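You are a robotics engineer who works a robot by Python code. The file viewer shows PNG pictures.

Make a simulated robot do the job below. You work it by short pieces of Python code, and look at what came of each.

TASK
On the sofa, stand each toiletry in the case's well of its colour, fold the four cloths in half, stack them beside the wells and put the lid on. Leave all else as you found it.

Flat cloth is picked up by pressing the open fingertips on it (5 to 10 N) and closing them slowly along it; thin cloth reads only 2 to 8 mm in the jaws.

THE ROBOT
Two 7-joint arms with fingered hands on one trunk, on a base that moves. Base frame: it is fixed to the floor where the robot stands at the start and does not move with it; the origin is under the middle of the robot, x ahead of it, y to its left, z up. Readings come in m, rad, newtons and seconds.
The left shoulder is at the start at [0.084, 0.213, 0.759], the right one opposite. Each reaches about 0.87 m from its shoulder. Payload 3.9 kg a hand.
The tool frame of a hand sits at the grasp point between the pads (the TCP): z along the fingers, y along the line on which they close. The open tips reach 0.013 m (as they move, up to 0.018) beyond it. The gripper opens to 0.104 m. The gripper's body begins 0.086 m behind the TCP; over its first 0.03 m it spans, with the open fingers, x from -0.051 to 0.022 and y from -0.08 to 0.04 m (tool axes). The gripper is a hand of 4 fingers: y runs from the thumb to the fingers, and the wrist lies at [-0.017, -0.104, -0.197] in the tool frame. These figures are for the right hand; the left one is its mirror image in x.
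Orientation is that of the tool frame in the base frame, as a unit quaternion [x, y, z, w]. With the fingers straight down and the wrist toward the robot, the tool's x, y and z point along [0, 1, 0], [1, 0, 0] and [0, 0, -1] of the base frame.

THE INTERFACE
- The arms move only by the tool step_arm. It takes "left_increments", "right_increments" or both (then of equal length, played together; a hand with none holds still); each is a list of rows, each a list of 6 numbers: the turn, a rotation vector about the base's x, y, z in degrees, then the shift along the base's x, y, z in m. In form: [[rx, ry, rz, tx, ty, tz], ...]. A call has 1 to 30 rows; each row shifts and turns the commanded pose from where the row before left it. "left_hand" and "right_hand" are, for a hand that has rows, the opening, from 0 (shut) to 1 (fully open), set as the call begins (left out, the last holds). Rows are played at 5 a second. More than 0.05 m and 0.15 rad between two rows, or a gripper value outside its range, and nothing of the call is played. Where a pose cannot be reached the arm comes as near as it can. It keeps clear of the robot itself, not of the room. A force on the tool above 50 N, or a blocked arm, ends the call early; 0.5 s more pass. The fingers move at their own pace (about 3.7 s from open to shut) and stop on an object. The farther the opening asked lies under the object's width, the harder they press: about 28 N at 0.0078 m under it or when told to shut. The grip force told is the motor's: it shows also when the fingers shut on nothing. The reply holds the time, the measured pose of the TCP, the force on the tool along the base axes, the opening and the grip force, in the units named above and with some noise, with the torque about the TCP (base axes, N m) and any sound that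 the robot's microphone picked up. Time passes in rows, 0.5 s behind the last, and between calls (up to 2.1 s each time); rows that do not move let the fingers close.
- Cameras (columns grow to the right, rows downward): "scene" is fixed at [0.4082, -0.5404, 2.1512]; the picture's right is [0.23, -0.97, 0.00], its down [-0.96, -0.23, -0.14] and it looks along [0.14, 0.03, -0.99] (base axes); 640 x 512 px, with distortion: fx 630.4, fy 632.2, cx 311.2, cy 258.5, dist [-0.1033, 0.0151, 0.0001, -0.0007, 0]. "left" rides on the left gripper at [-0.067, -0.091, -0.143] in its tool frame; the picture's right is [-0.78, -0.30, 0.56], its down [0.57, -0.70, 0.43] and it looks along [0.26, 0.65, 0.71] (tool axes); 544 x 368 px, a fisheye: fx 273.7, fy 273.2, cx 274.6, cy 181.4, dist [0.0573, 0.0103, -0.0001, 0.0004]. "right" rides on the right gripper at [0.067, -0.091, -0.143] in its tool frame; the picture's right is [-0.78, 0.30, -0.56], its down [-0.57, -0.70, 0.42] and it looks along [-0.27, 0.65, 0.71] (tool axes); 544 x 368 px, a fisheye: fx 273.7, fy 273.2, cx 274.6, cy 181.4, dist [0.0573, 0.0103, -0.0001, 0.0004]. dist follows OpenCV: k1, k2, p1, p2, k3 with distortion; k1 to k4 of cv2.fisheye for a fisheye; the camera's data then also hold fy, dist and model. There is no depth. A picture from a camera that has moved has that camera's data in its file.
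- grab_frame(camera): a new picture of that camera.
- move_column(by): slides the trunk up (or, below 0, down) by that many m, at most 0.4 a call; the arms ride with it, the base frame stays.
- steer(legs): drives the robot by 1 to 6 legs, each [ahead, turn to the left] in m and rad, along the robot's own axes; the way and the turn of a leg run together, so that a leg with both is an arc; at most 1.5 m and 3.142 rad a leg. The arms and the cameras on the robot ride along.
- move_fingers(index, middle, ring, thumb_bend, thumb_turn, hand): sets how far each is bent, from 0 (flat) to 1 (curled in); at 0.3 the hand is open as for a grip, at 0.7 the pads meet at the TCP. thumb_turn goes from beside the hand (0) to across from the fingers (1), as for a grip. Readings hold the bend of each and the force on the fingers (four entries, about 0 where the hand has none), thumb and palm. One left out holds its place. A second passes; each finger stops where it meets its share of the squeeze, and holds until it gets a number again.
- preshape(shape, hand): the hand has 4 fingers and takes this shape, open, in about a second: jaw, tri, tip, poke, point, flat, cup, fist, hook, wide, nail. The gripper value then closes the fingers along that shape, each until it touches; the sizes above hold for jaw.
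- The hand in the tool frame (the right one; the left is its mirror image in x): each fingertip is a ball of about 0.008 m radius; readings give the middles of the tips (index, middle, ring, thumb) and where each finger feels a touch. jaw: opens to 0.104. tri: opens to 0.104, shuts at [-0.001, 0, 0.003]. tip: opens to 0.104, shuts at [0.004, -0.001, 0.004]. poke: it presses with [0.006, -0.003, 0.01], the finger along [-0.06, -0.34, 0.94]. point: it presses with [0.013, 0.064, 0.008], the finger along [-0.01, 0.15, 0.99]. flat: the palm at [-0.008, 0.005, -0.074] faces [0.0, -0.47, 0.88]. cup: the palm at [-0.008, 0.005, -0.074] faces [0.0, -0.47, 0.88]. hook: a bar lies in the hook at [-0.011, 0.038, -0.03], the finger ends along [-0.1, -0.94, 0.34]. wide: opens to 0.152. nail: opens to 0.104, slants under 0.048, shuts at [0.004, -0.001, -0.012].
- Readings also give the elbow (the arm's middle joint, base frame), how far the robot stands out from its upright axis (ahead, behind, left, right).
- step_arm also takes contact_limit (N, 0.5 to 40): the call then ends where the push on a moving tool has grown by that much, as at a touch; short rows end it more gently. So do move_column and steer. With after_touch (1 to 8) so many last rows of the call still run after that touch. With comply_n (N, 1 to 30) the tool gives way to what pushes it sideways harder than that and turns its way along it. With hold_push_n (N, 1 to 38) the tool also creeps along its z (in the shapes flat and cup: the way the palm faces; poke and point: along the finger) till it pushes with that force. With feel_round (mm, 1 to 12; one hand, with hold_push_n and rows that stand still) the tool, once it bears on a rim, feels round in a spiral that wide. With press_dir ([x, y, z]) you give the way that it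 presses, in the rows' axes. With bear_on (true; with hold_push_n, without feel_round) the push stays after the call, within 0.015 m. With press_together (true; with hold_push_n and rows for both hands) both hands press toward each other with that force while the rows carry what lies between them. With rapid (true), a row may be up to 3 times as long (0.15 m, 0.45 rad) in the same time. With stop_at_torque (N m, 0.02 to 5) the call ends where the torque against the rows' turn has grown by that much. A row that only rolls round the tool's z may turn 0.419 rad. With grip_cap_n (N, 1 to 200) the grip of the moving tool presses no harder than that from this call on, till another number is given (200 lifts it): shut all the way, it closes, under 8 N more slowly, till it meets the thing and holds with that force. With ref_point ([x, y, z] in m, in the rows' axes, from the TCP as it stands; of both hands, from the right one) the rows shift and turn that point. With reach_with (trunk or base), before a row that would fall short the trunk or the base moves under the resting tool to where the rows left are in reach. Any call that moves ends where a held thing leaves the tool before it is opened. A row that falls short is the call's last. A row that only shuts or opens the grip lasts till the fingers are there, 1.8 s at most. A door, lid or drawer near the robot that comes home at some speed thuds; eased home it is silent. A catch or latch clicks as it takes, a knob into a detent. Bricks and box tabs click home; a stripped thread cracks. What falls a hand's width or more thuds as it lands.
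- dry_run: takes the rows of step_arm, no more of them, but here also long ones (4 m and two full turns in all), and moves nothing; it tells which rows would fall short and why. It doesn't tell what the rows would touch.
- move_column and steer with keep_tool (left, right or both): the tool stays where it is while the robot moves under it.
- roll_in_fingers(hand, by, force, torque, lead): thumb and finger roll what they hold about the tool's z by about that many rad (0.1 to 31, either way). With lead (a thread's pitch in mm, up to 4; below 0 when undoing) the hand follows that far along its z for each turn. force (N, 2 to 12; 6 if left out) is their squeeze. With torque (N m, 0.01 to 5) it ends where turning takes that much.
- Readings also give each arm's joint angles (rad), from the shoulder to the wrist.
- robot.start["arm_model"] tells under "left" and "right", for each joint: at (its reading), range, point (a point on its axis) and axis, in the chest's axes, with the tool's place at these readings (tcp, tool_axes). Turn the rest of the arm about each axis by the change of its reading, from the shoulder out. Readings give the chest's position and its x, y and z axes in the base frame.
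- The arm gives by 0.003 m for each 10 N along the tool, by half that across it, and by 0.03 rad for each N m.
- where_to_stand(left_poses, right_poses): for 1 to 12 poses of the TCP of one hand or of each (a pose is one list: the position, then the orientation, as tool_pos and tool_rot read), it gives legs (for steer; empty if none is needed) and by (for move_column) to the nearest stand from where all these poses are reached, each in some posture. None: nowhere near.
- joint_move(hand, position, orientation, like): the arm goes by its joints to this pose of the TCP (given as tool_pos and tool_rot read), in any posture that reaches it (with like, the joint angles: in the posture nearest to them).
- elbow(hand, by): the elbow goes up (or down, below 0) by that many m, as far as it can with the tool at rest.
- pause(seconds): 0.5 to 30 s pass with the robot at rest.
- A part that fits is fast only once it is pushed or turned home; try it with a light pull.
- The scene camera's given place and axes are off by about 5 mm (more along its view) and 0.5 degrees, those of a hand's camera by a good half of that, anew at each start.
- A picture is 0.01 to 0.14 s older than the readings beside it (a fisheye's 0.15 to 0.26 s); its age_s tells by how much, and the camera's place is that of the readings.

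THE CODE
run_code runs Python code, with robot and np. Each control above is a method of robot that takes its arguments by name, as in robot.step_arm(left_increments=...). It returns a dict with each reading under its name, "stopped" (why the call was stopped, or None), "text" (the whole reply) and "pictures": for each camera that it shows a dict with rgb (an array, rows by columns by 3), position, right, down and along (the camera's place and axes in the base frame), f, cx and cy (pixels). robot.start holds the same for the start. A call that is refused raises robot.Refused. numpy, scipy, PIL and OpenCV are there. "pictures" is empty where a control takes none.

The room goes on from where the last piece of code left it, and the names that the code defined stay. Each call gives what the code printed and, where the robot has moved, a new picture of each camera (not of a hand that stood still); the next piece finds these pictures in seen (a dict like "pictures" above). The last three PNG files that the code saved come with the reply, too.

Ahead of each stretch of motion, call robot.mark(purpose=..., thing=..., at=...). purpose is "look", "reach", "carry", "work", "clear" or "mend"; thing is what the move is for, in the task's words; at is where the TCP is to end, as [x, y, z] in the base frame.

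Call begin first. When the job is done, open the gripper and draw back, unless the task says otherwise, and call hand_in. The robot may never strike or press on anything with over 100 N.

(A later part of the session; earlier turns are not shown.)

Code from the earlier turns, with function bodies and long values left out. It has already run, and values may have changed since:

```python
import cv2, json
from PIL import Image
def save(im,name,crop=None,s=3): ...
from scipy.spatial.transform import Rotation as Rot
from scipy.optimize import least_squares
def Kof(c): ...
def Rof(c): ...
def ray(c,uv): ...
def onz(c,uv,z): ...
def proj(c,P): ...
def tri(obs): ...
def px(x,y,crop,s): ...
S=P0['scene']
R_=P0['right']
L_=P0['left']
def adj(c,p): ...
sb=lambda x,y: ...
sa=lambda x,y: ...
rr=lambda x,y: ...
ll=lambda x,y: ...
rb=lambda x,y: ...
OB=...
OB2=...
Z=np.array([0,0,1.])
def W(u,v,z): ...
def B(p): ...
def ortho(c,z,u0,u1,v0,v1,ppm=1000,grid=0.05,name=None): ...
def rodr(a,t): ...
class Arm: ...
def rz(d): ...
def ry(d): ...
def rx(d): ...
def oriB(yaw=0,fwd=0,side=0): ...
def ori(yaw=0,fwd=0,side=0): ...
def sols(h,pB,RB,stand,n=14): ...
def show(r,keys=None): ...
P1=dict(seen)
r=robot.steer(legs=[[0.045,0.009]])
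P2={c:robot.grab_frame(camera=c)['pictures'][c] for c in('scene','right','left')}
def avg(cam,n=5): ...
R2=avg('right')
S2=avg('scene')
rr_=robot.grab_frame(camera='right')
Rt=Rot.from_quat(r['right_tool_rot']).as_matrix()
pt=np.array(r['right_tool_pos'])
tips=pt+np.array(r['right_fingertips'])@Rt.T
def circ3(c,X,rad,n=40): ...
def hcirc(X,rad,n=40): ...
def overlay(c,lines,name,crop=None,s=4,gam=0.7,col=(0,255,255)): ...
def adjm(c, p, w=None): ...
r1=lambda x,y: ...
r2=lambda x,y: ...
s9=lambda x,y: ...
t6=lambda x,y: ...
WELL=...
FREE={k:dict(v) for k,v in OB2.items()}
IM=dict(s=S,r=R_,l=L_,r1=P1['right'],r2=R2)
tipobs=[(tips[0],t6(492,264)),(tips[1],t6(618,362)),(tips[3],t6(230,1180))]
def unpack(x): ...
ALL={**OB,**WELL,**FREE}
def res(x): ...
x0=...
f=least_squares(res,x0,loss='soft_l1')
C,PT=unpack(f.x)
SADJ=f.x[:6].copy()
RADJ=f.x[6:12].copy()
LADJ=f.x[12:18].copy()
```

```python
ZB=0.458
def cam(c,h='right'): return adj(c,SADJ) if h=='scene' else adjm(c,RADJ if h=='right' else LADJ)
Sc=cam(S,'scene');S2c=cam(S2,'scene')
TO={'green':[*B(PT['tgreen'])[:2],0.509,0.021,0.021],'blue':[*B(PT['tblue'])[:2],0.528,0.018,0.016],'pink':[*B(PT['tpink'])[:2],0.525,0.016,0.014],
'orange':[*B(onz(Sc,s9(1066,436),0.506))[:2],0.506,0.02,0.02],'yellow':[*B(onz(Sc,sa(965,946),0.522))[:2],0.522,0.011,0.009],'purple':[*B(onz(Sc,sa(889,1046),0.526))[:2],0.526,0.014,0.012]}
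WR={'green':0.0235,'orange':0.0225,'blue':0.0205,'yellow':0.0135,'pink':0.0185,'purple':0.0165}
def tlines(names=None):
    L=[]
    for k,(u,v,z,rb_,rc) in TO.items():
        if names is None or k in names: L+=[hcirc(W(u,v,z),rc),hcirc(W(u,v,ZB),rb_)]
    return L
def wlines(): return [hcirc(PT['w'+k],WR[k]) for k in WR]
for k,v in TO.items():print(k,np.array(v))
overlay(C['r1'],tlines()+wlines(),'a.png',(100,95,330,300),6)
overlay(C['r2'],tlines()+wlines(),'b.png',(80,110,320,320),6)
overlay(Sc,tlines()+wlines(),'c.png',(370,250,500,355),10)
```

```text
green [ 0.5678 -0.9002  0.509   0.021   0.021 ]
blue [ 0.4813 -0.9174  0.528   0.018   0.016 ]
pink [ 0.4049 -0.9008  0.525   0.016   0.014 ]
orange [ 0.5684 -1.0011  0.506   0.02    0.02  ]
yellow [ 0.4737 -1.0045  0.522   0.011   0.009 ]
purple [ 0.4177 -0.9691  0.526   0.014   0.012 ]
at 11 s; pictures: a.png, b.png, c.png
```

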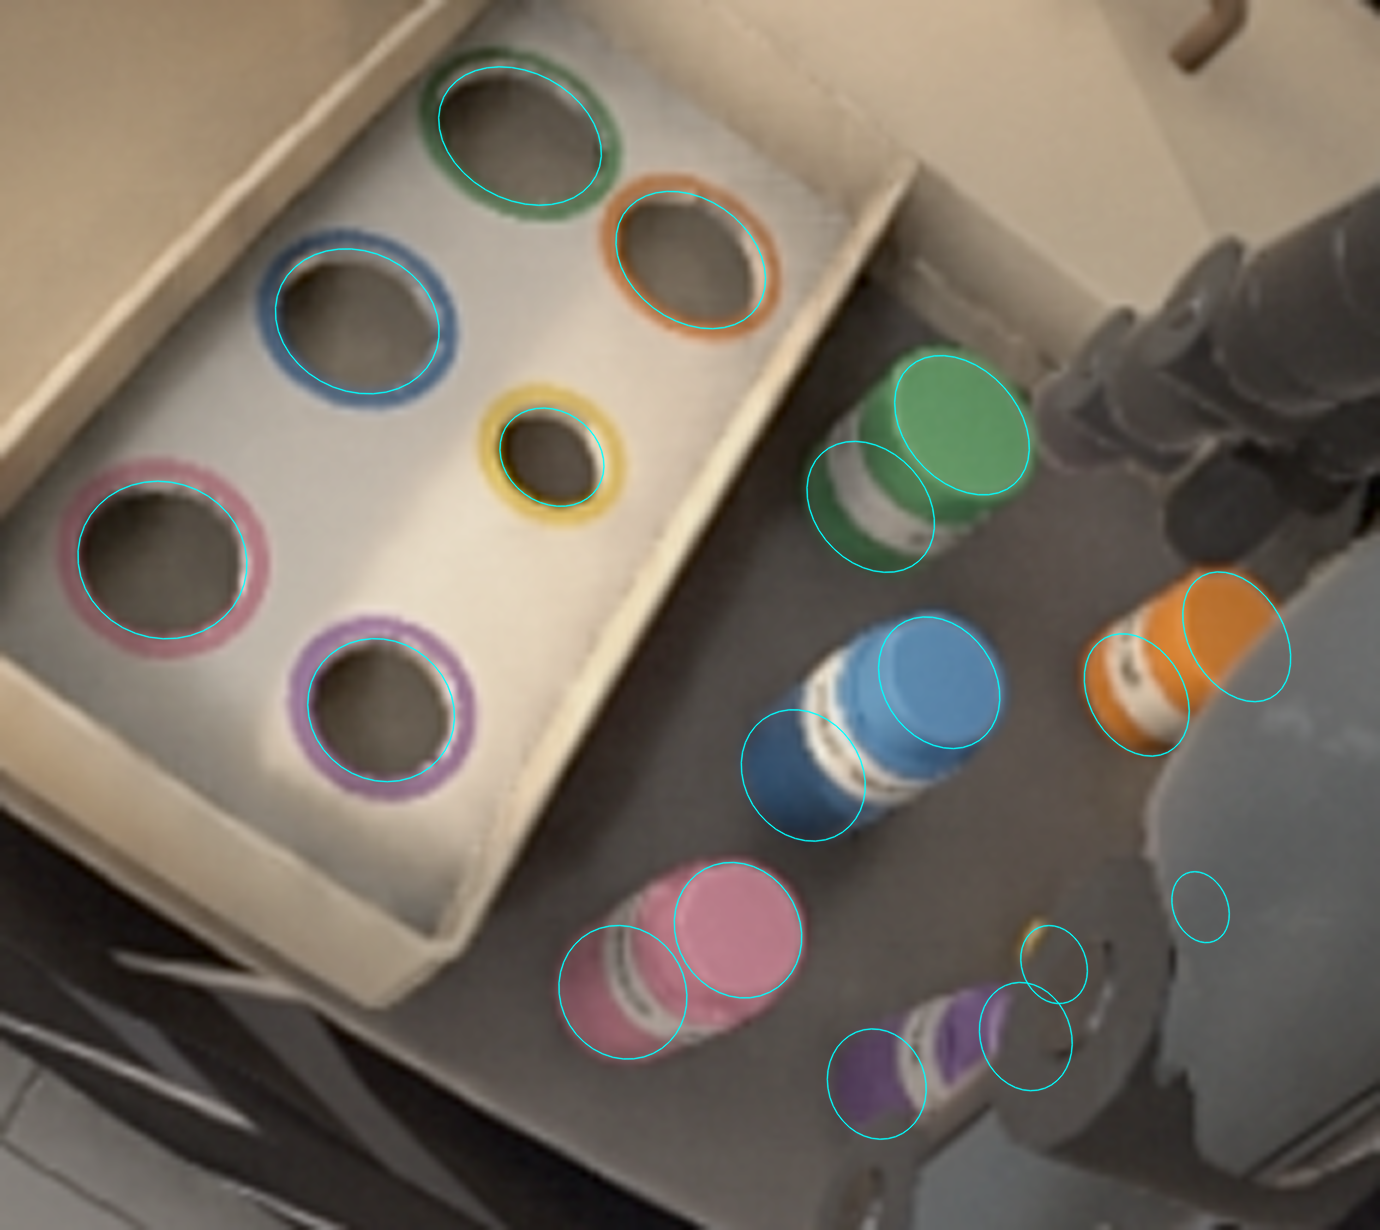

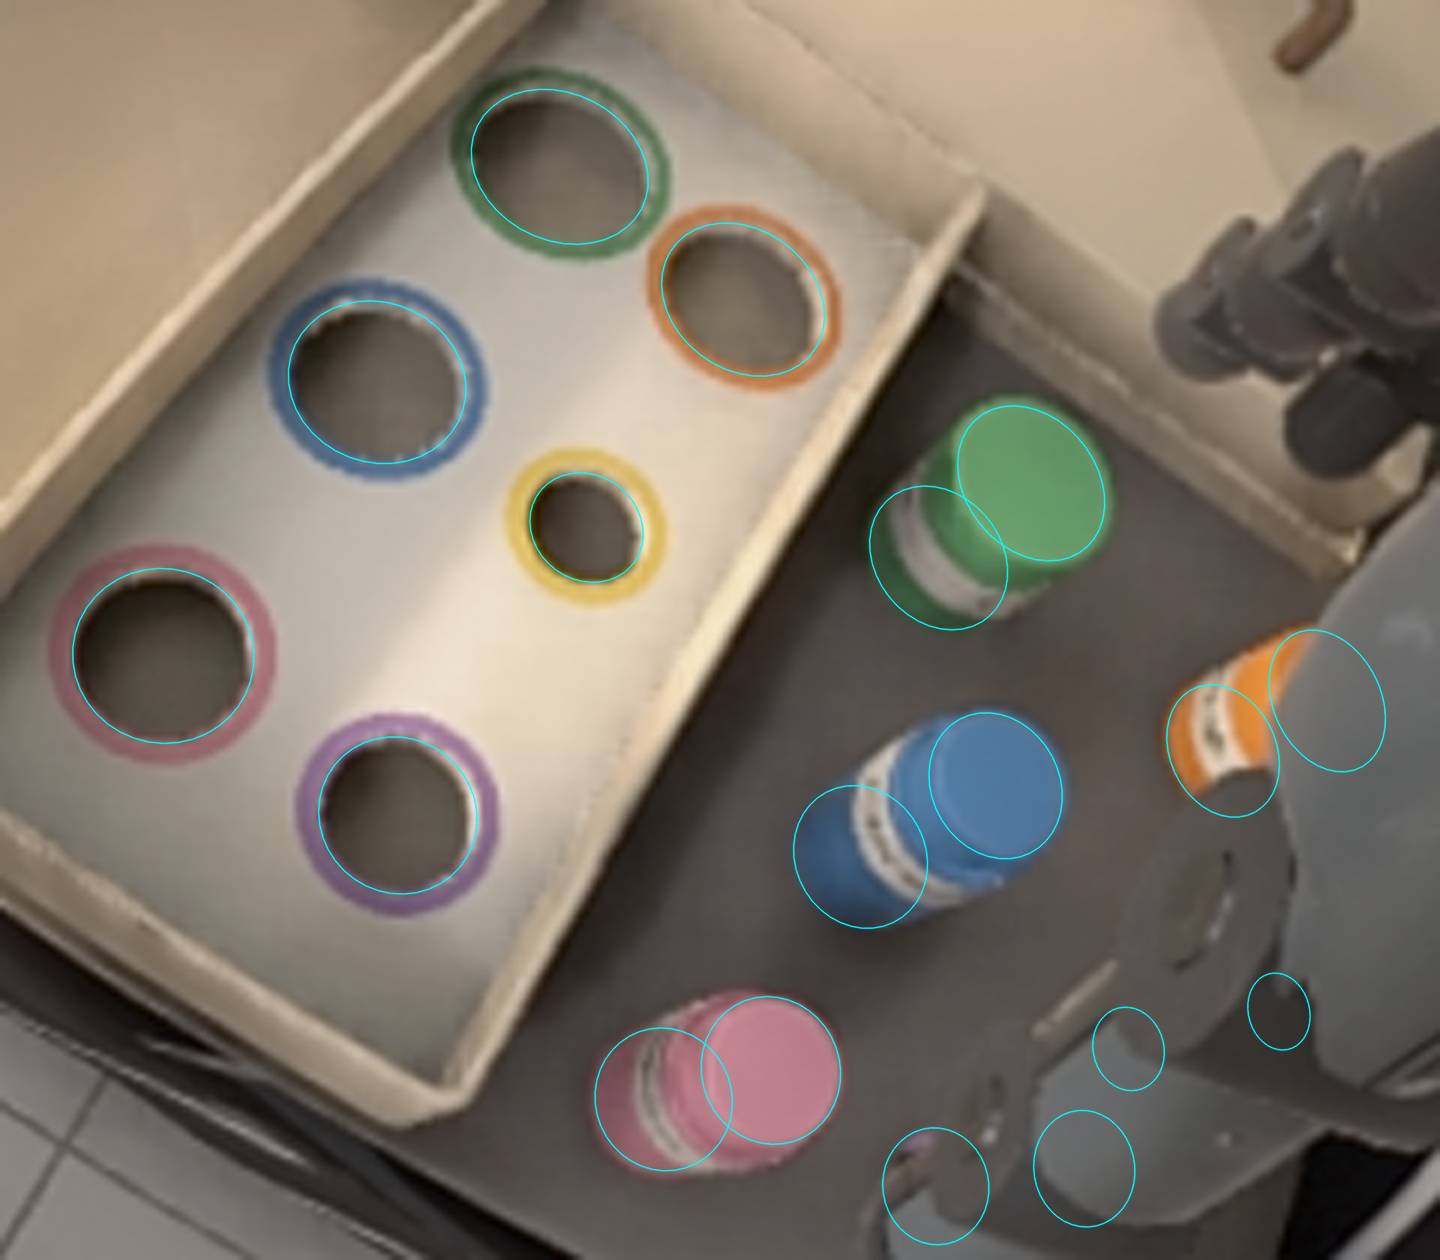

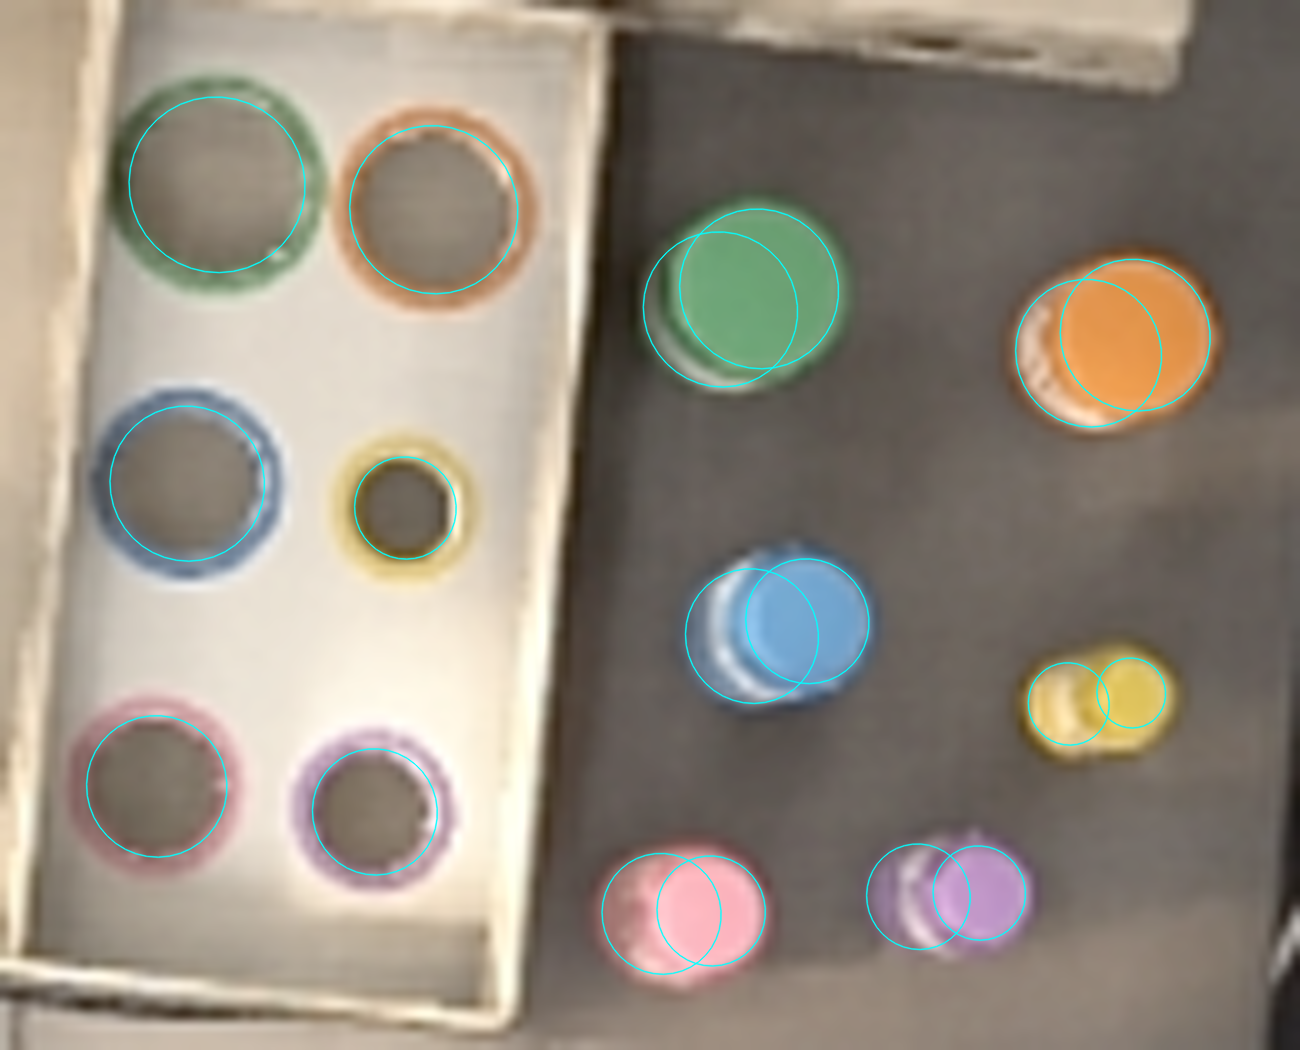

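```python
robot.mark(purpose='reach',thing='green toiletry',at=list(W(0.568,-0.900,0.503)))
r=robot.preshape(shape='tri',hand='right')
show(r,['stopped','right_fingertips','right_bend','right_finger_gap','right_tool_pos','right_tool_rot'])
c=robot.grab_frame(camera='right')['pictures']['right']
overlay(cam(c),[],'a.png',(150,60,450,360),4,0.5)
```

```text
{'stopped': None, 'right_fingertips': [[0.0113, 0.0586, 0.0029], [-0.0111, 0.0596, 0.0039], [-0.0299, -0.0074, -0.052], [0.0003, -0.0595, 0.0006]], 'right_bend': [0.3, 0.3, 0.94, 0.3, 0.98], 'right_finger_gap': 0.104, 'right_tool_pos': [0.5081, -0.8276, 0.6817], 'right_tool_rot': [0.666, 0.746, 0.002, -0.004]}
at 12 s; pictures: scene, a.png
```

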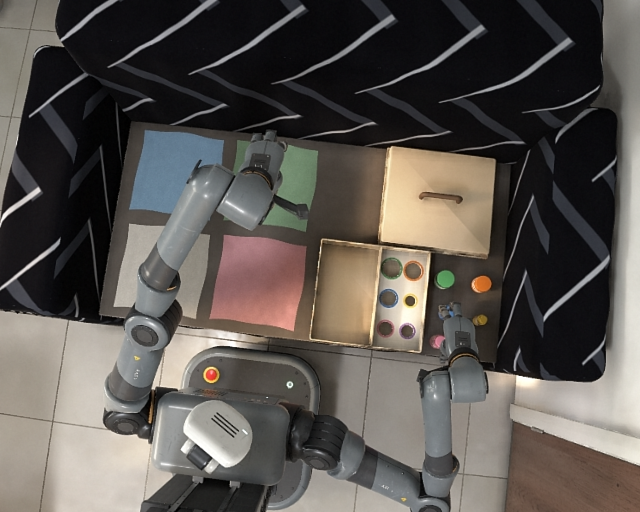

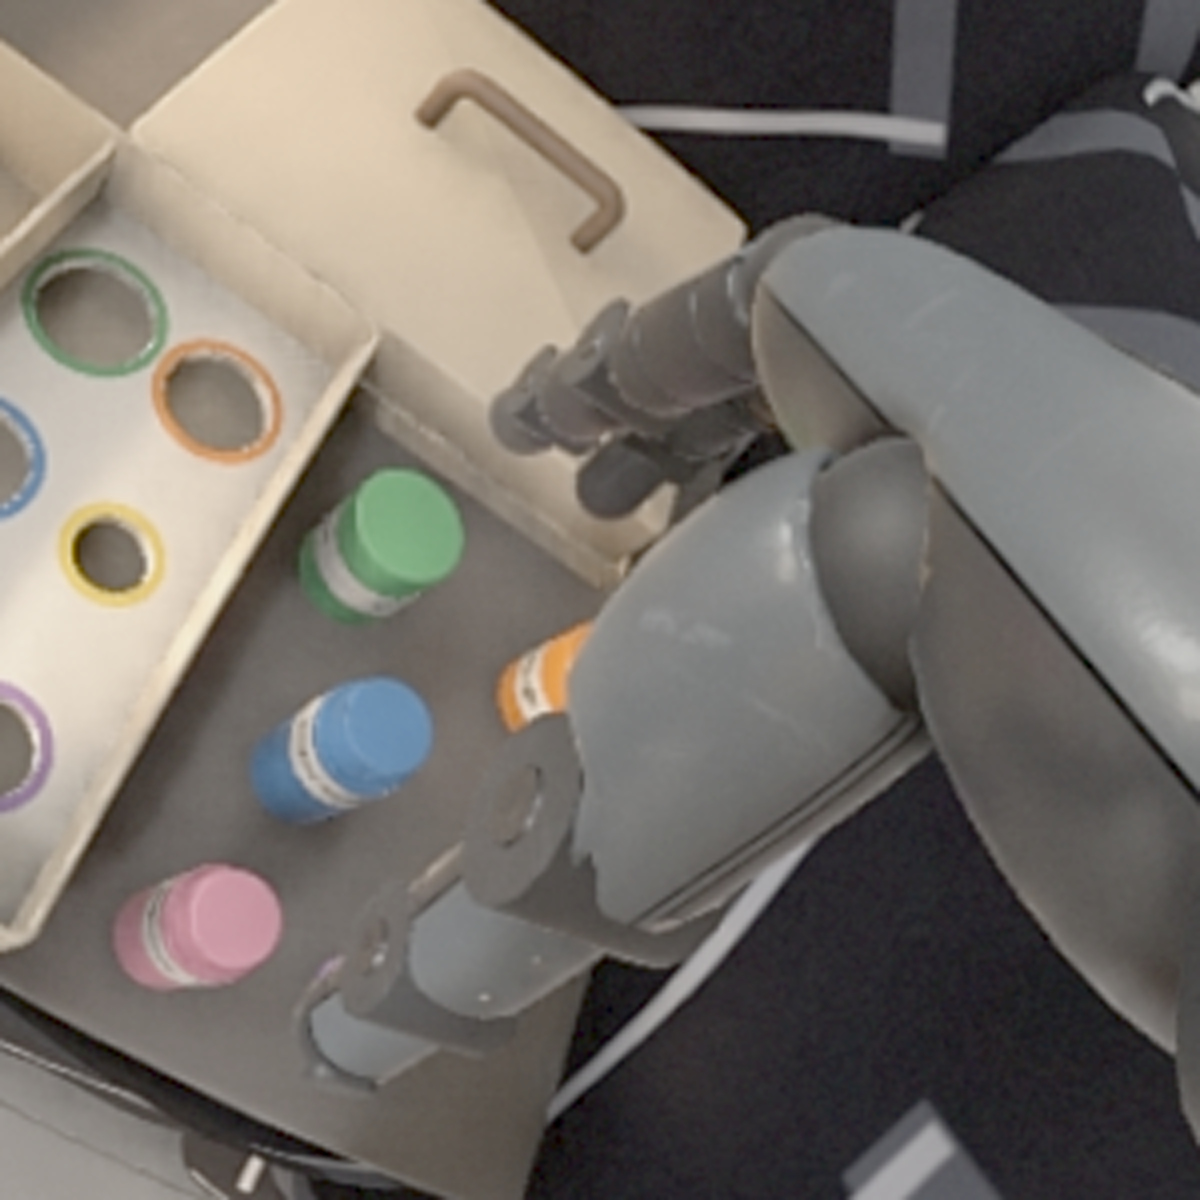

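```python
from scipy.spatial.transform import Slerp
from scipy.interpolate import PchipInterpolator
ST=dict(r)
def pose(h): return np.array(ST[h+'_tool_pos']),Rot.from_quat(ST[h+'_tool_rot']).as_matrix()
def curve(p0,R0,wps,rad=0.04):
    # dense path through waypoints, corners rounded
    P=[np.array(p0)]+[np.array(w[0]) for w in wps];Rs=[R0]
    for w in wps: Rs.append(w[1] if len(w)>1 and w[1] is not None else Rs[-1])
    pts=[P[0]];par=[0.]
    for i in range(1,len(P)-1):
        a,b,c=P[i-1],P[i],P[i+1];la=max(np.linalg.norm(b-a),1e-6);lc=max(np.linalg.norm(c-b),1e-6)
        fa=min(rad/la,0.5 if i>1 else 0.6);fc=min(rad/lc,0.5 if i<len(P)-2 else 0.6)
        for t in np.linspace(0,1,12):
            pts.append((1-t)**2*(b+(a-b)*fa)+2*t*(1-t)*b+t*t*(b+(c-b)*fc));par.append((1-t)**2*(i-fa)+2*t*(1-t)*i+t*t*(i+fc))
    pts.append(P[-1]);par.append(len(P)-1.)
    par=np.array(par)+np.arange(len(par))*1e-9;pts=np.array(pts);s=np.linspace(0,len(P)-1,400)
    X=np.stack([np.interp(s,par,pts[:,k]) for k in range(3)],1)
    return X,Slerp(np.arange(len(P)),Rot.from_matrix(np.array(Rs)))(s)
def mkrows(plans,step=0.035,ang=0.12,rad=0.04,n=None,ease=True,start=None):
    cs={h:curve(*(start[h] if start else pose(h)),w,rad) for h,w in plans.items()}
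    d=np.max([np.maximum(np.linalg.norm(np.diff(X,axis=0),axis=1)/step,(Rr[1:]*Rr[:-1].inv()).magnitude()/ang) for X,Rr in cs.values()],0)+1e-9
    cum=np.r_[0,np.cumsum(d)];tot=cum[-1]
    if n is None: n=max(1,int(np.ceil(tot+(1.2 if ease and tot>1 else 0))))
    w=np.ones(n)
    if ease and n>=3: w[0]=0.5;w[-1]=0.35
    f=np.r_[0,np.cumsum(w)]/w.sum()*tot;idx=np.interp(f,cum,np.arange(400));out={}
    for h,(X,Rr) in cs.items():
        Xs=np.stack([np.interp(idx,np.arange(400),X[:,k]) for k in range(3)],1);Rq=Slerp(np.arange(400),Rr)(np.clip(idx,0,399))
        out[h]=np.c_[np.degrees((Rq[1:]*Rq[:-1].inv()).as_rotvec()),np.diff(Xs,axis=0)].tolist()
    return out
def rep(hs):
    for h in hs:
        p,Rm=pose(h)
        print(' ',h,'B',B(p),'F',ST[h+'_force'],'gap',ST[h+'_finger_gap'],'grip',ST[h+'_gripper_force'],'ff',ST[h+'_finger forces'],'q',ST[h+'_joint angles'],'elb',B(ST[h+'_elbow']).round(2))
def do(rows,grip=None,quiet=False,**kw):
    global ST
    a={h+'_increments':v for h,v in rows.items()}
    for h,g in (grip or {}).items(): a[h+'_hand']=float(g)
    r=robot.step_arm(**a,**kw);ST={**ST,**r}
    known=('time','left_','right_','trunk travel','robot x','stands out','chest','at ')
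    ex=[l for l in r['text'].split('\n') if not l.startswith(known)]
    if not quiet or r['stopped']: print('t',r['time'],'stopped',r['stopped'],ex);rep(rows.keys())
    return r
def go(h,wps,g=None,step=0.035,ang=0.12,rad=0.04,hold=0,n=None,ease=True,**kw):
    rows=mkrows({h:wps},step,ang,rad,n,ease);rows[h]+=[[0]*6]*hold
    return do(rows,None if g is None else {h:g},**kw)
def still(hs,n,grip=None,**kw): return do({h:[[0]*6]*n for h in hs},grip,**kw)
def dry(rows): print(robot.dry_run(**{h+'_increments':v for h,v in rows.items()})['text'])
def grab(h): return cam(robot.grab_frame(camera=h)['pictures'][h],h)
def tipsW(h):
    p,Rm=pose(h);return p+np.array(ST[h+'_fingertips'])@Rm.T
TO['green'][3:]=[0.022,0.022];TO['orange'][3:]=[0.021,0.021];TO['blue'][3:]=[0.019,0.0165];TO['pink'][3:]=[0.017,0.0145];TO['yellow'][3:]=[0.012,0.010];TO['purple'][3:]=[0.015,0.012]
O0=ori(0)
u,v=TO['green'][:2]
dry(mkrows({'right':[(W(u,v,0.60),O0),(W(u,v,0.503),O0)]}))
go('right',[(W(u-0.01,v,0.60),O0),(W(u,v,0.555),O0)],g=0.58)
print(ST['right_fingertips'])
c=grab('right');overlay(c,tlines()+wlines()+[circ3(c,t,0.008) for t in tipsW('right')],'a.png',(100,80,420,368),4,0.6)
```

```text
every row is in reach
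right fingertips at the last pose, as now bent (base frame): [[0.719, -0.815, 0.5], [0.722, -0.838, 0.499], [0.657, -0.864, 0.555], [0.602, -0.84, 0.502]]
t 14.1 stopped None ["right joints allow a turn about the tool's z of: [2.793, -3.142]"]
  right B [ 0.567  -0.9003  0.5547] F [-0.1, 0.0, -0.2] gap 0.0605 grip 0.0 ff [0.0, 0.0, 0.1, 0.0, 0.0, 0.1] q [-0.555, 1.447, 0.595, 2.033, 1.374, -1.035, 0.283] elb [ 0.11 -0.91  0.71]
[[0.0102, 0.0382, 0.004], [-0.0108, 0.0381, 0.0031], [-0.0301, -0.0072, -0.0534], [0.0003, -0.0384, 0.0032]]
at 14 s; pictures: scene, right, a.png
```

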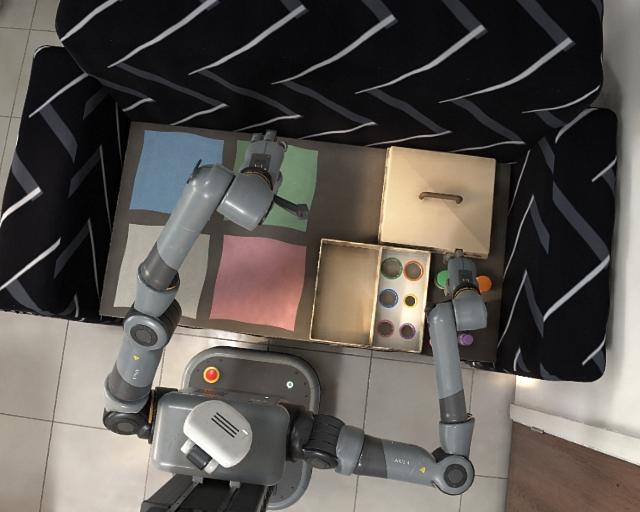

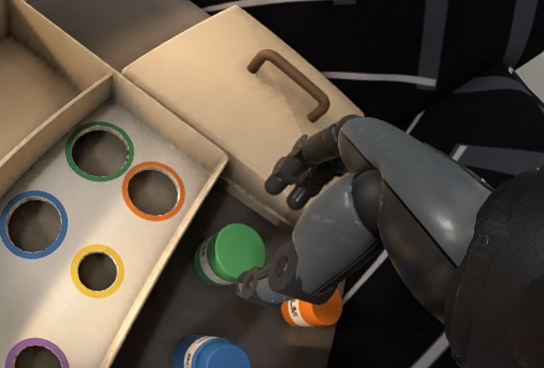

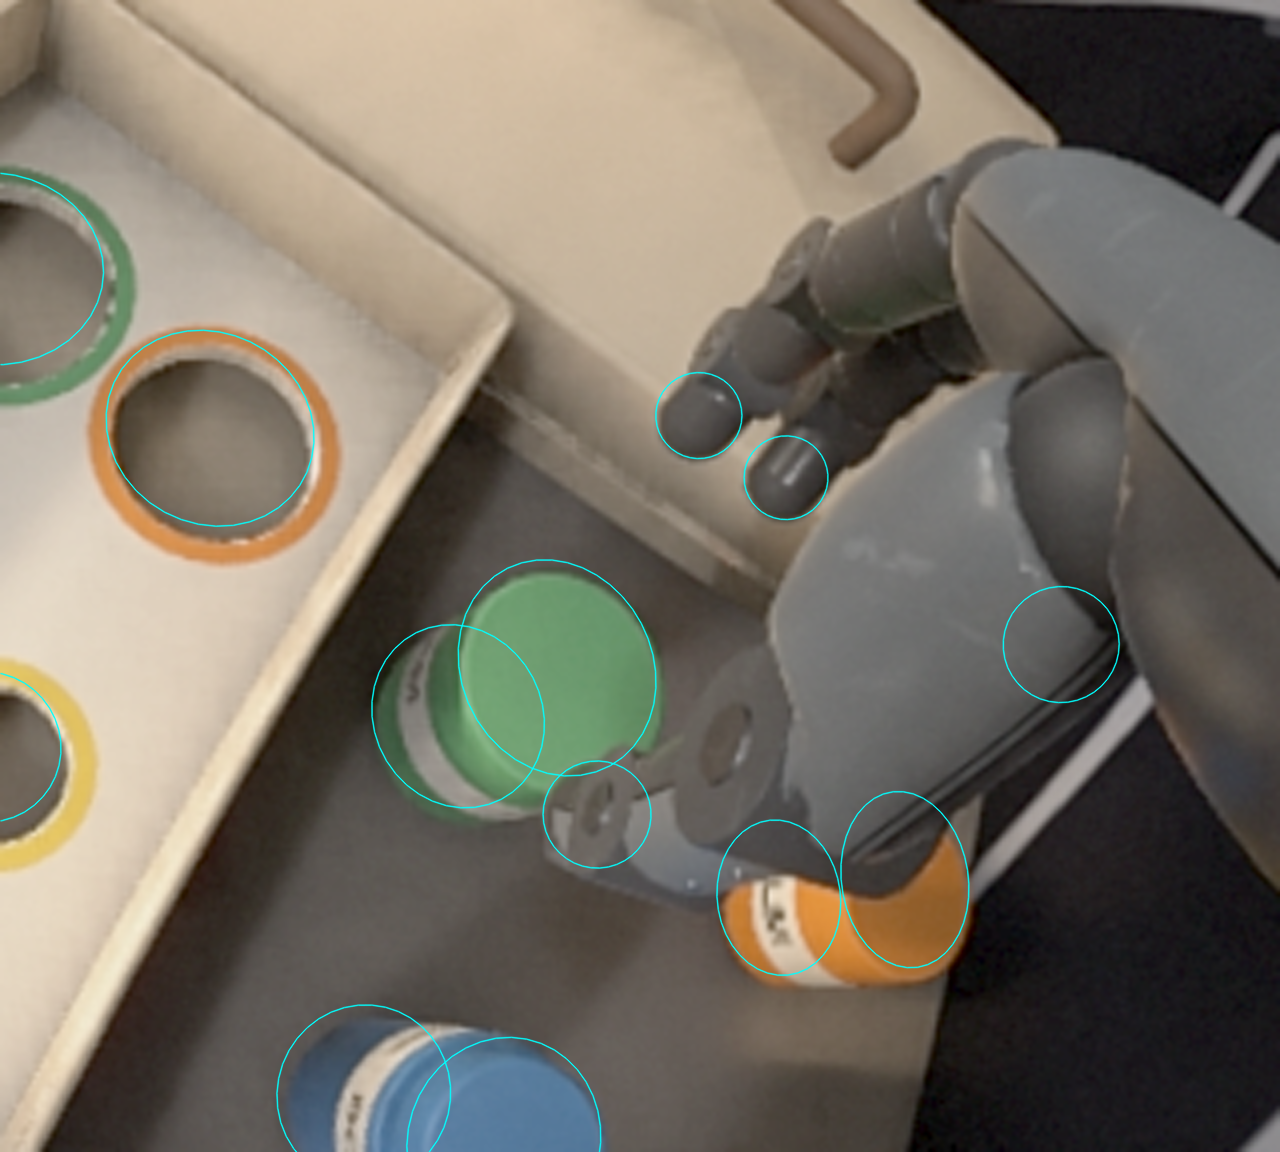

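```python
from scipy.ndimage import map_coordinates, gaussian_filter
def samp(img,uv): return map_coordinates(img,[uv[...,1],uv[...,0]],order=1,mode='constant',cval=np.nan)
HUE={'green':(-1,1,-0.2),'orange':(1,-0.1,-0.9),'blue':(-1,0,1),'yellow':(0.5,0.5,-1),'pink':(1,-1,0.3),'purple':(0.3,-1,1)}
def chroma(c,k):
    im=gaussian_filter(c['rgb'].astype(float),(0.5,0.5,0))+6;n=im/im.sum(2,keepdims=True)-np.array([0.365,0.333,0.302])
    d=np.array(HUE[k],float);d-=d.mean();d/=np.linalg.norm(d);a=n@d
    return a-0.7*np.linalg.norm(n-a[...,None]*d,axis=2)*0
def edgepts(c,ch,X,r0,win,n=60,thr=0.03):
    t=np.linspace(0,2*np.pi,n,endpoint=False);rs=r0+np.linspace(-win,win,41);D=np.c_[np.cos(t),np.sin(t),0*t]
    P=X+D[:,None,:]*rs[None,:,None];uv=proj(c,P.reshape(-1,3)).reshape(n,41,2);pr=samp(ch,uv);out=[]
    for i in range(n):
        p=pr[i]
        if np.isnan(p).any(): continue
        g=p[:-4]-p[4:];j=np.argmax(g)
        if j==0 or j==len(g)-1 or p[max(0,j-6):j+3].max()-p[j+2:j+10].min()<thr: continue
        w=np.clip(g[max(0,j-3):j+4]-0.6*g[j],0,None);jj=(w*np.arange(max(0,j-3),max(0,j-3)+len(w))).sum()/w.sum()+2
        out.append([np.interp(jj,np.arange(41),uv[i,:,0]),np.interp(jj,np.arange(41),uv[i,:,1])])
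    return np.array(out).reshape(-1,2)
WO={k:WR[k]+0.005 for k in WR}
def reg(c,names=None,d0=None,zs=0.002,verbose=True):
    # d: what to add to the map to get told coordinates
    names=names or list(WR);d=np.zeros(3) if d0 is None else np.array(d0,float);CH={k:chroma(c,k) for k in names};z0=d[2]
    for win in(0.006,0.003,0.002):
        E={k:edgepts(c,CH[k],PT['w'+k]+d,WO[k],win) for k in names};E={k:e for k,e in E.items() if len(e)>8}
        def rs(x,flat=True):
            o={k:(np.linalg.norm((onz(c,e,PT['w'+k][2]+x[2])-PT['w'+k]-x[:3])[:,:2],axis=1)-WO[k]-x[3]) for k,e in E.items()}
            return np.r_[np.concatenate(list(o.values()))/0.0004,(x[2]-z0)/zs*3,x[3]/0.0005*3] if flat else o
        f=least_squares(rs,np.r_[d,0],loss='cauchy',x_scale=0.001);d=f.x[:3]
    if verbose: print('offset B mm',B(d)*1000,'dr',round(f.x[3]*1000,2),{k:(len(v),round(float(np.median(v))*1000,2),round(float(np.median(np.abs(v)))*1000,2)) for k,v in rs(f.x,False).items()})
    return d
for cc in(C['r1'],C['r2']): reg(cc)
c3=c;d=reg(c)
overlay(c,[l+d for l in tlines()+wlines()+[hcirc(PT['w'+k],WO[k]) for k in WO]],'a.png',(0,100,360,368),4,0.6)
```

```text
offset B mm [0.2137 0.0846 1.1553] dr -0.5 {'green': (17, 0.66, 0.66), 'orange': (53, -0.12, 0.29), 'blue': (58, -0.29, 0.4), 'yellow': (58, 1.08, 1.08), 'pink': (51, 0.13, 0.15), 'purple': (45, -0.31, 0.33)}
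offset B mm [0.0471 0.1226 1.2203] dr -0.52 {'green': (33, 0.71, 0.71), 'orange': (59, 0.02, 0.24), 'blue': (59, -0.33, 0.37), 'yellow': (59, 1.13, 1.13), 'pink': (60, 0.12, 0.19), 'purple': (60, -0.22, 0.25)}
offset B mm [-1.6979 -2.5886 -1.0116] dr -0.21 {'green': (60, 0.41, 0.41), 'orange': (60, -0.35, 0.35), 'blue': (51, -0.38, 0.38), 'yellow': (60, 0.79, 0.79), 'purple': (28, 0.1, 0.28)}
at 14 s; pictures: a.png
```

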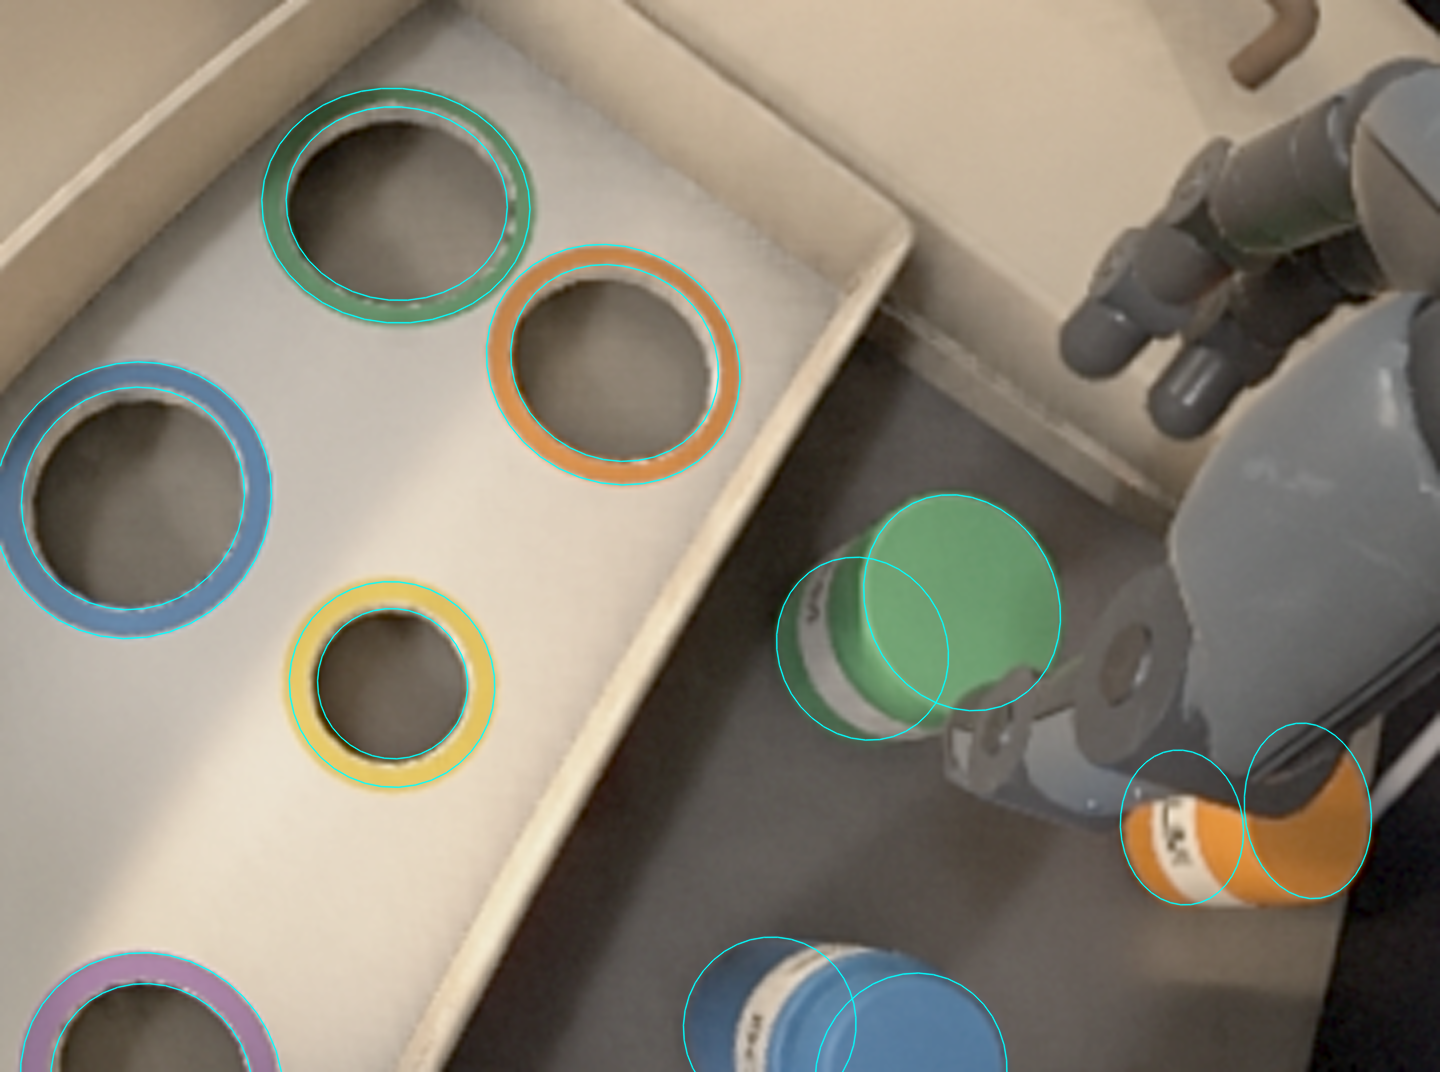

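```python
for k,e in dict(green=.2,orange=-.55,blue=-.7,yellow=.6,pink=-.4,purple=-.5).items(): WO[k]+=e/1000
d=reg(c,d0=d)
u,v,zt=TO['green'][:3]
tg=W(u-0.001,v,zt-0.0055)+d
go('right',[(tg+[0,0,0.02],O0),(tg,O0)],step=0.02,contact_limit=None) if False else go('right',[(tg+[0,0,0.02],O0),(tg,O0)],step=0.02)
c4=grab('right')
still(['right'],5,{'right':0.3},grip_cap_n=12)
print(ST['right_fingertips'])
c=grab('right');d=reg(c,d0=d)
overlay(c,[l+d for l in tlines()+wlines()]+[circ3(c,t,0.008) for t in tipsW('right')],'a.png',(100,100,420,368),4,0.6)
```

```text
offset B mm [-1.6201 -2.5996 -1.2657] dr 0.07 {'green': (60, -0.04, 0.26), 'orange': (60, -0.06, 0.16), 'blue': (52, 0.06, 0.15), 'yellow': (60, -0.05, 0.35), 'purple': (28, 0.28, 0.41)}
t 15.5 stopped None ["right joints allow a turn about the tool's z of: [2.618, -3.142]"]
  right B [ 0.5661 -0.903   0.5022] F [0.1, 0.1, 0.0] gap 0.0605 grip 0.0 ff [0.0, 0.0, 0.0, 0.0, 0.1, 0.1] q [-0.588, 1.449, 0.471, 2.026, 1.295, -0.89, 0.309] elb [ 0.11 -0.91  0.71]
t 17.3 stopped None ["right joints allow a turn about the tool's z of: [2.618, -3.142]"]
  right B [ 0.5661 -0.9031  0.5021] F [-0.1, 0.0, -0.2] gap 0.0383 grip 11.9 ff [6.2, 5.0, 0.0, 0.0, 11.0, 0.1] q [-0.588, 1.449, 0.471, 2.026, 1.295, -0.89, 0.309] elb [ 0.11 -0.91  0.71]
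[[0.0089, 0.0279, 0.0034], [-0.0104, 0.0275, 0.004], [-0.0301, -0.0063, -0.064], [0.0001, -0.0265, 0.0029]]
offset B mm [-2.3631 -2.1674 -1.0957] dr 0.11 {'green': (60, -0.12, 0.25), 'orange': (60, 0.02, 0.13), 'blue': (36, 0.06, 0.18), 'yellow': (60, 0.09, 0.38), 'purple': (12, -0.1, 0.26)}
at 17 s; pictures: scene, right, a.png
```

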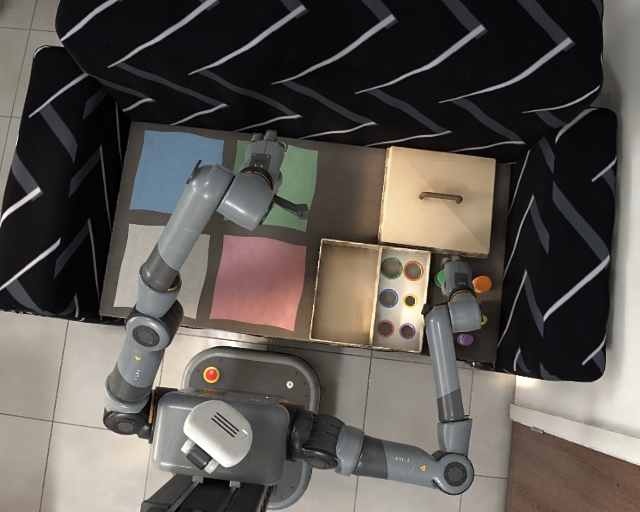

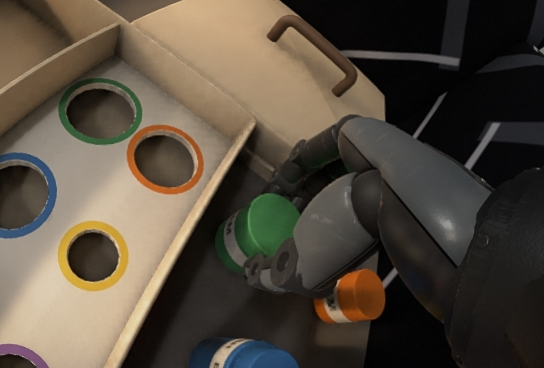

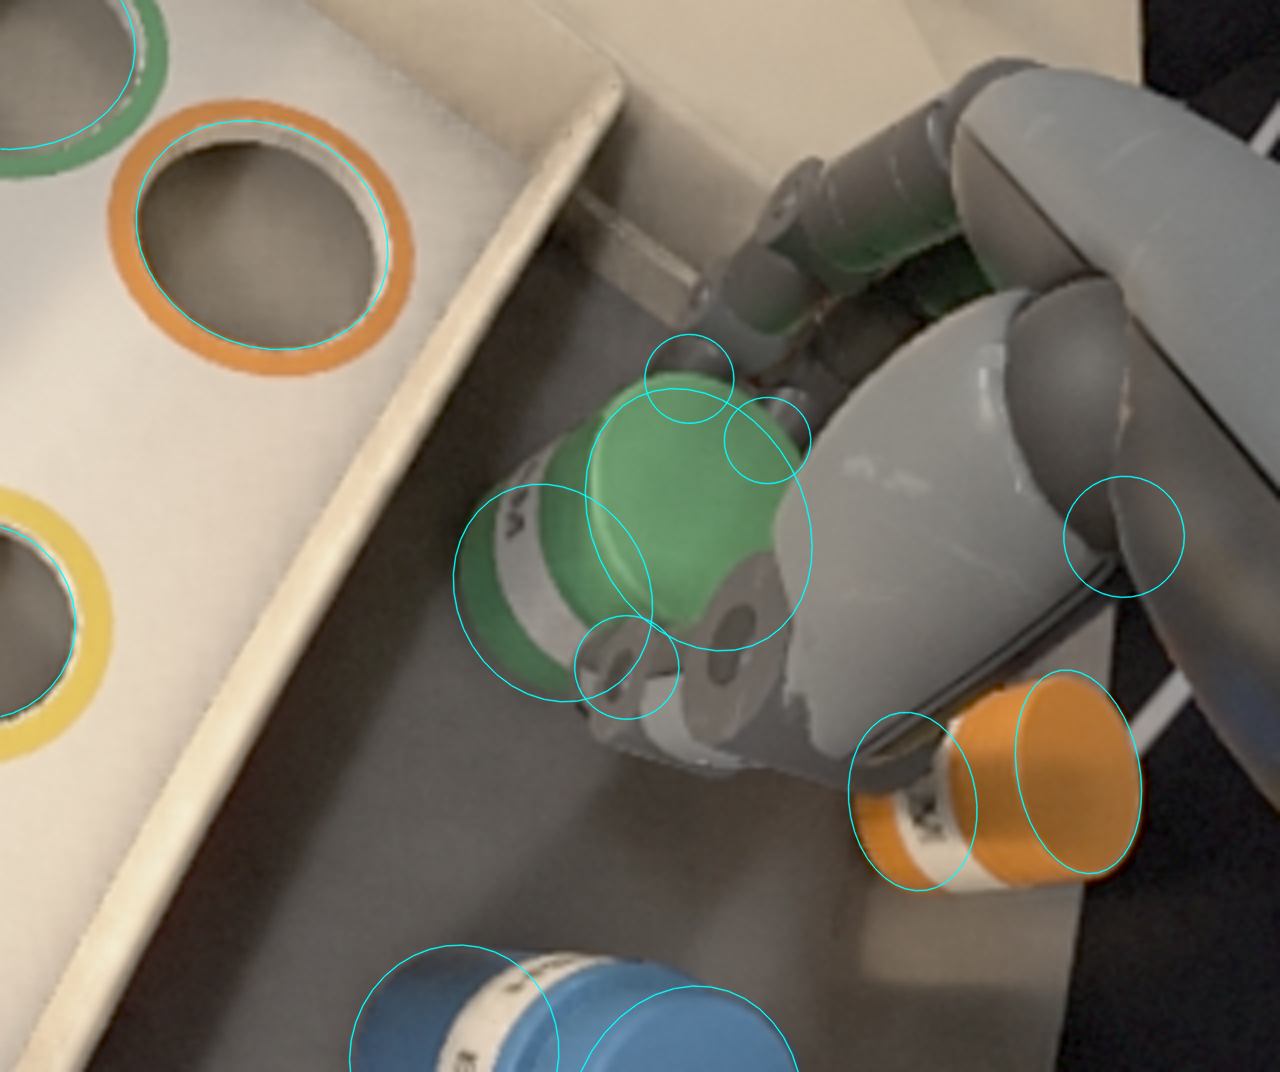

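```python
def centre3(h='right'):
    t=np.array(ST[h+'_fingertips'])[[0,1,3]];A=np.c_[2*t[:,:2],np.ones(3)];s=np.linalg.solve(A,(t[:,:2]**2).sum(1))
    return np.r_[s[:2],0],np.sqrt(s[2]+s[0]**2+s[1]**2)
HELD={}
def carry(k,O=None,clear=0.535,hover=0.006):
    global HELD
    p,Rm=pose('right');O=Rm if O is None else O;hb=p[2]-(ZB+d[2]);ce,_=centre3();HELD=dict(k=k,hb=hb,O=O)
    tg=PT['w'+k]+d-O@ce;tg[2]=PT['w'+k][2]+d[2]+hover+hb
    robot.mark(purpose='carry',thing=k+' toiletry',at=[tg[0],tg[1],p[2]+0.003])
    zc=clear+hb+0.008
    go('right',[(np.r_[p[:2],zc],Rm),(np.r_[tg[:2],zc],O),(tg,O)],rad=0.03,step=0.03)
def heldlines(off=(0,0),offt=None):
    k=HELD['k'];p,Rm=pose('right');ce,_=centre3();b=p+Rm@ce-Z*HELD['hb']+W(*off,0);t=p+Rm@ce+Z*(TO[k][2]-ZB-HELD['hb'])+W(*(off if offt is None else offt),0)
    return [hcirc(b,TO[k][3]),hcirc(t,TO[k][4])]
carry('green',O0)
print(ST['right_fingertips'],centre3())
c=grab('right');d=reg(c,d0=d)
overlay(c,[l+d for l in wlines()]+heldlines(),'a.png',(180,160,340,320),7,0.6)
overlay(c,[],'b.png',(180,160,340,320),7,0.6)
print('tcp-well',B(pose('right')[0]+pose('right')[1]@centre3()[0]-PT['wgreen']-d)*1000)
```

```text
t 19.9 stopped None ["right joints allow a turn about the tool's z of: [2.269, -3.665]"]
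  right B [ 0.5766 -0.76    0.532 ] F [-0.1, 0.0, -0.8] gap 0.0381 grip 12.1 ff [6.2, 5.0, 0.1, 0.0, 10.9, 0.0] q [-0.574, 1.705, 0.417, 2.309, 1.112, -0.881, 0.86] elb [ 0.15 -0.91  0.77]
[[0.0089, 0.0279, 0.0034], [-0.0104, 0.0275, 0.004], [-0.0301, -0.0051, -0.0639], [0.0001, -0.0265, 0.0029]] (array([-0.0002,  0.0015,  0.    ]), np.float64(0.027962972316302015))
offset B mm [-1.313  -2.059   1.7569] dr 0.03 {'green': (23, -0.23, 0.23), 'orange': (18, 0.2, 0.23), 'blue': (44, 0.17, 0.18), 'yellow': (29, -0.2, 0.22)}
tcp-well [-1.5598  0.3076 47.7927]
at 20 s; pictures: scene, right, a.png, b.png
```

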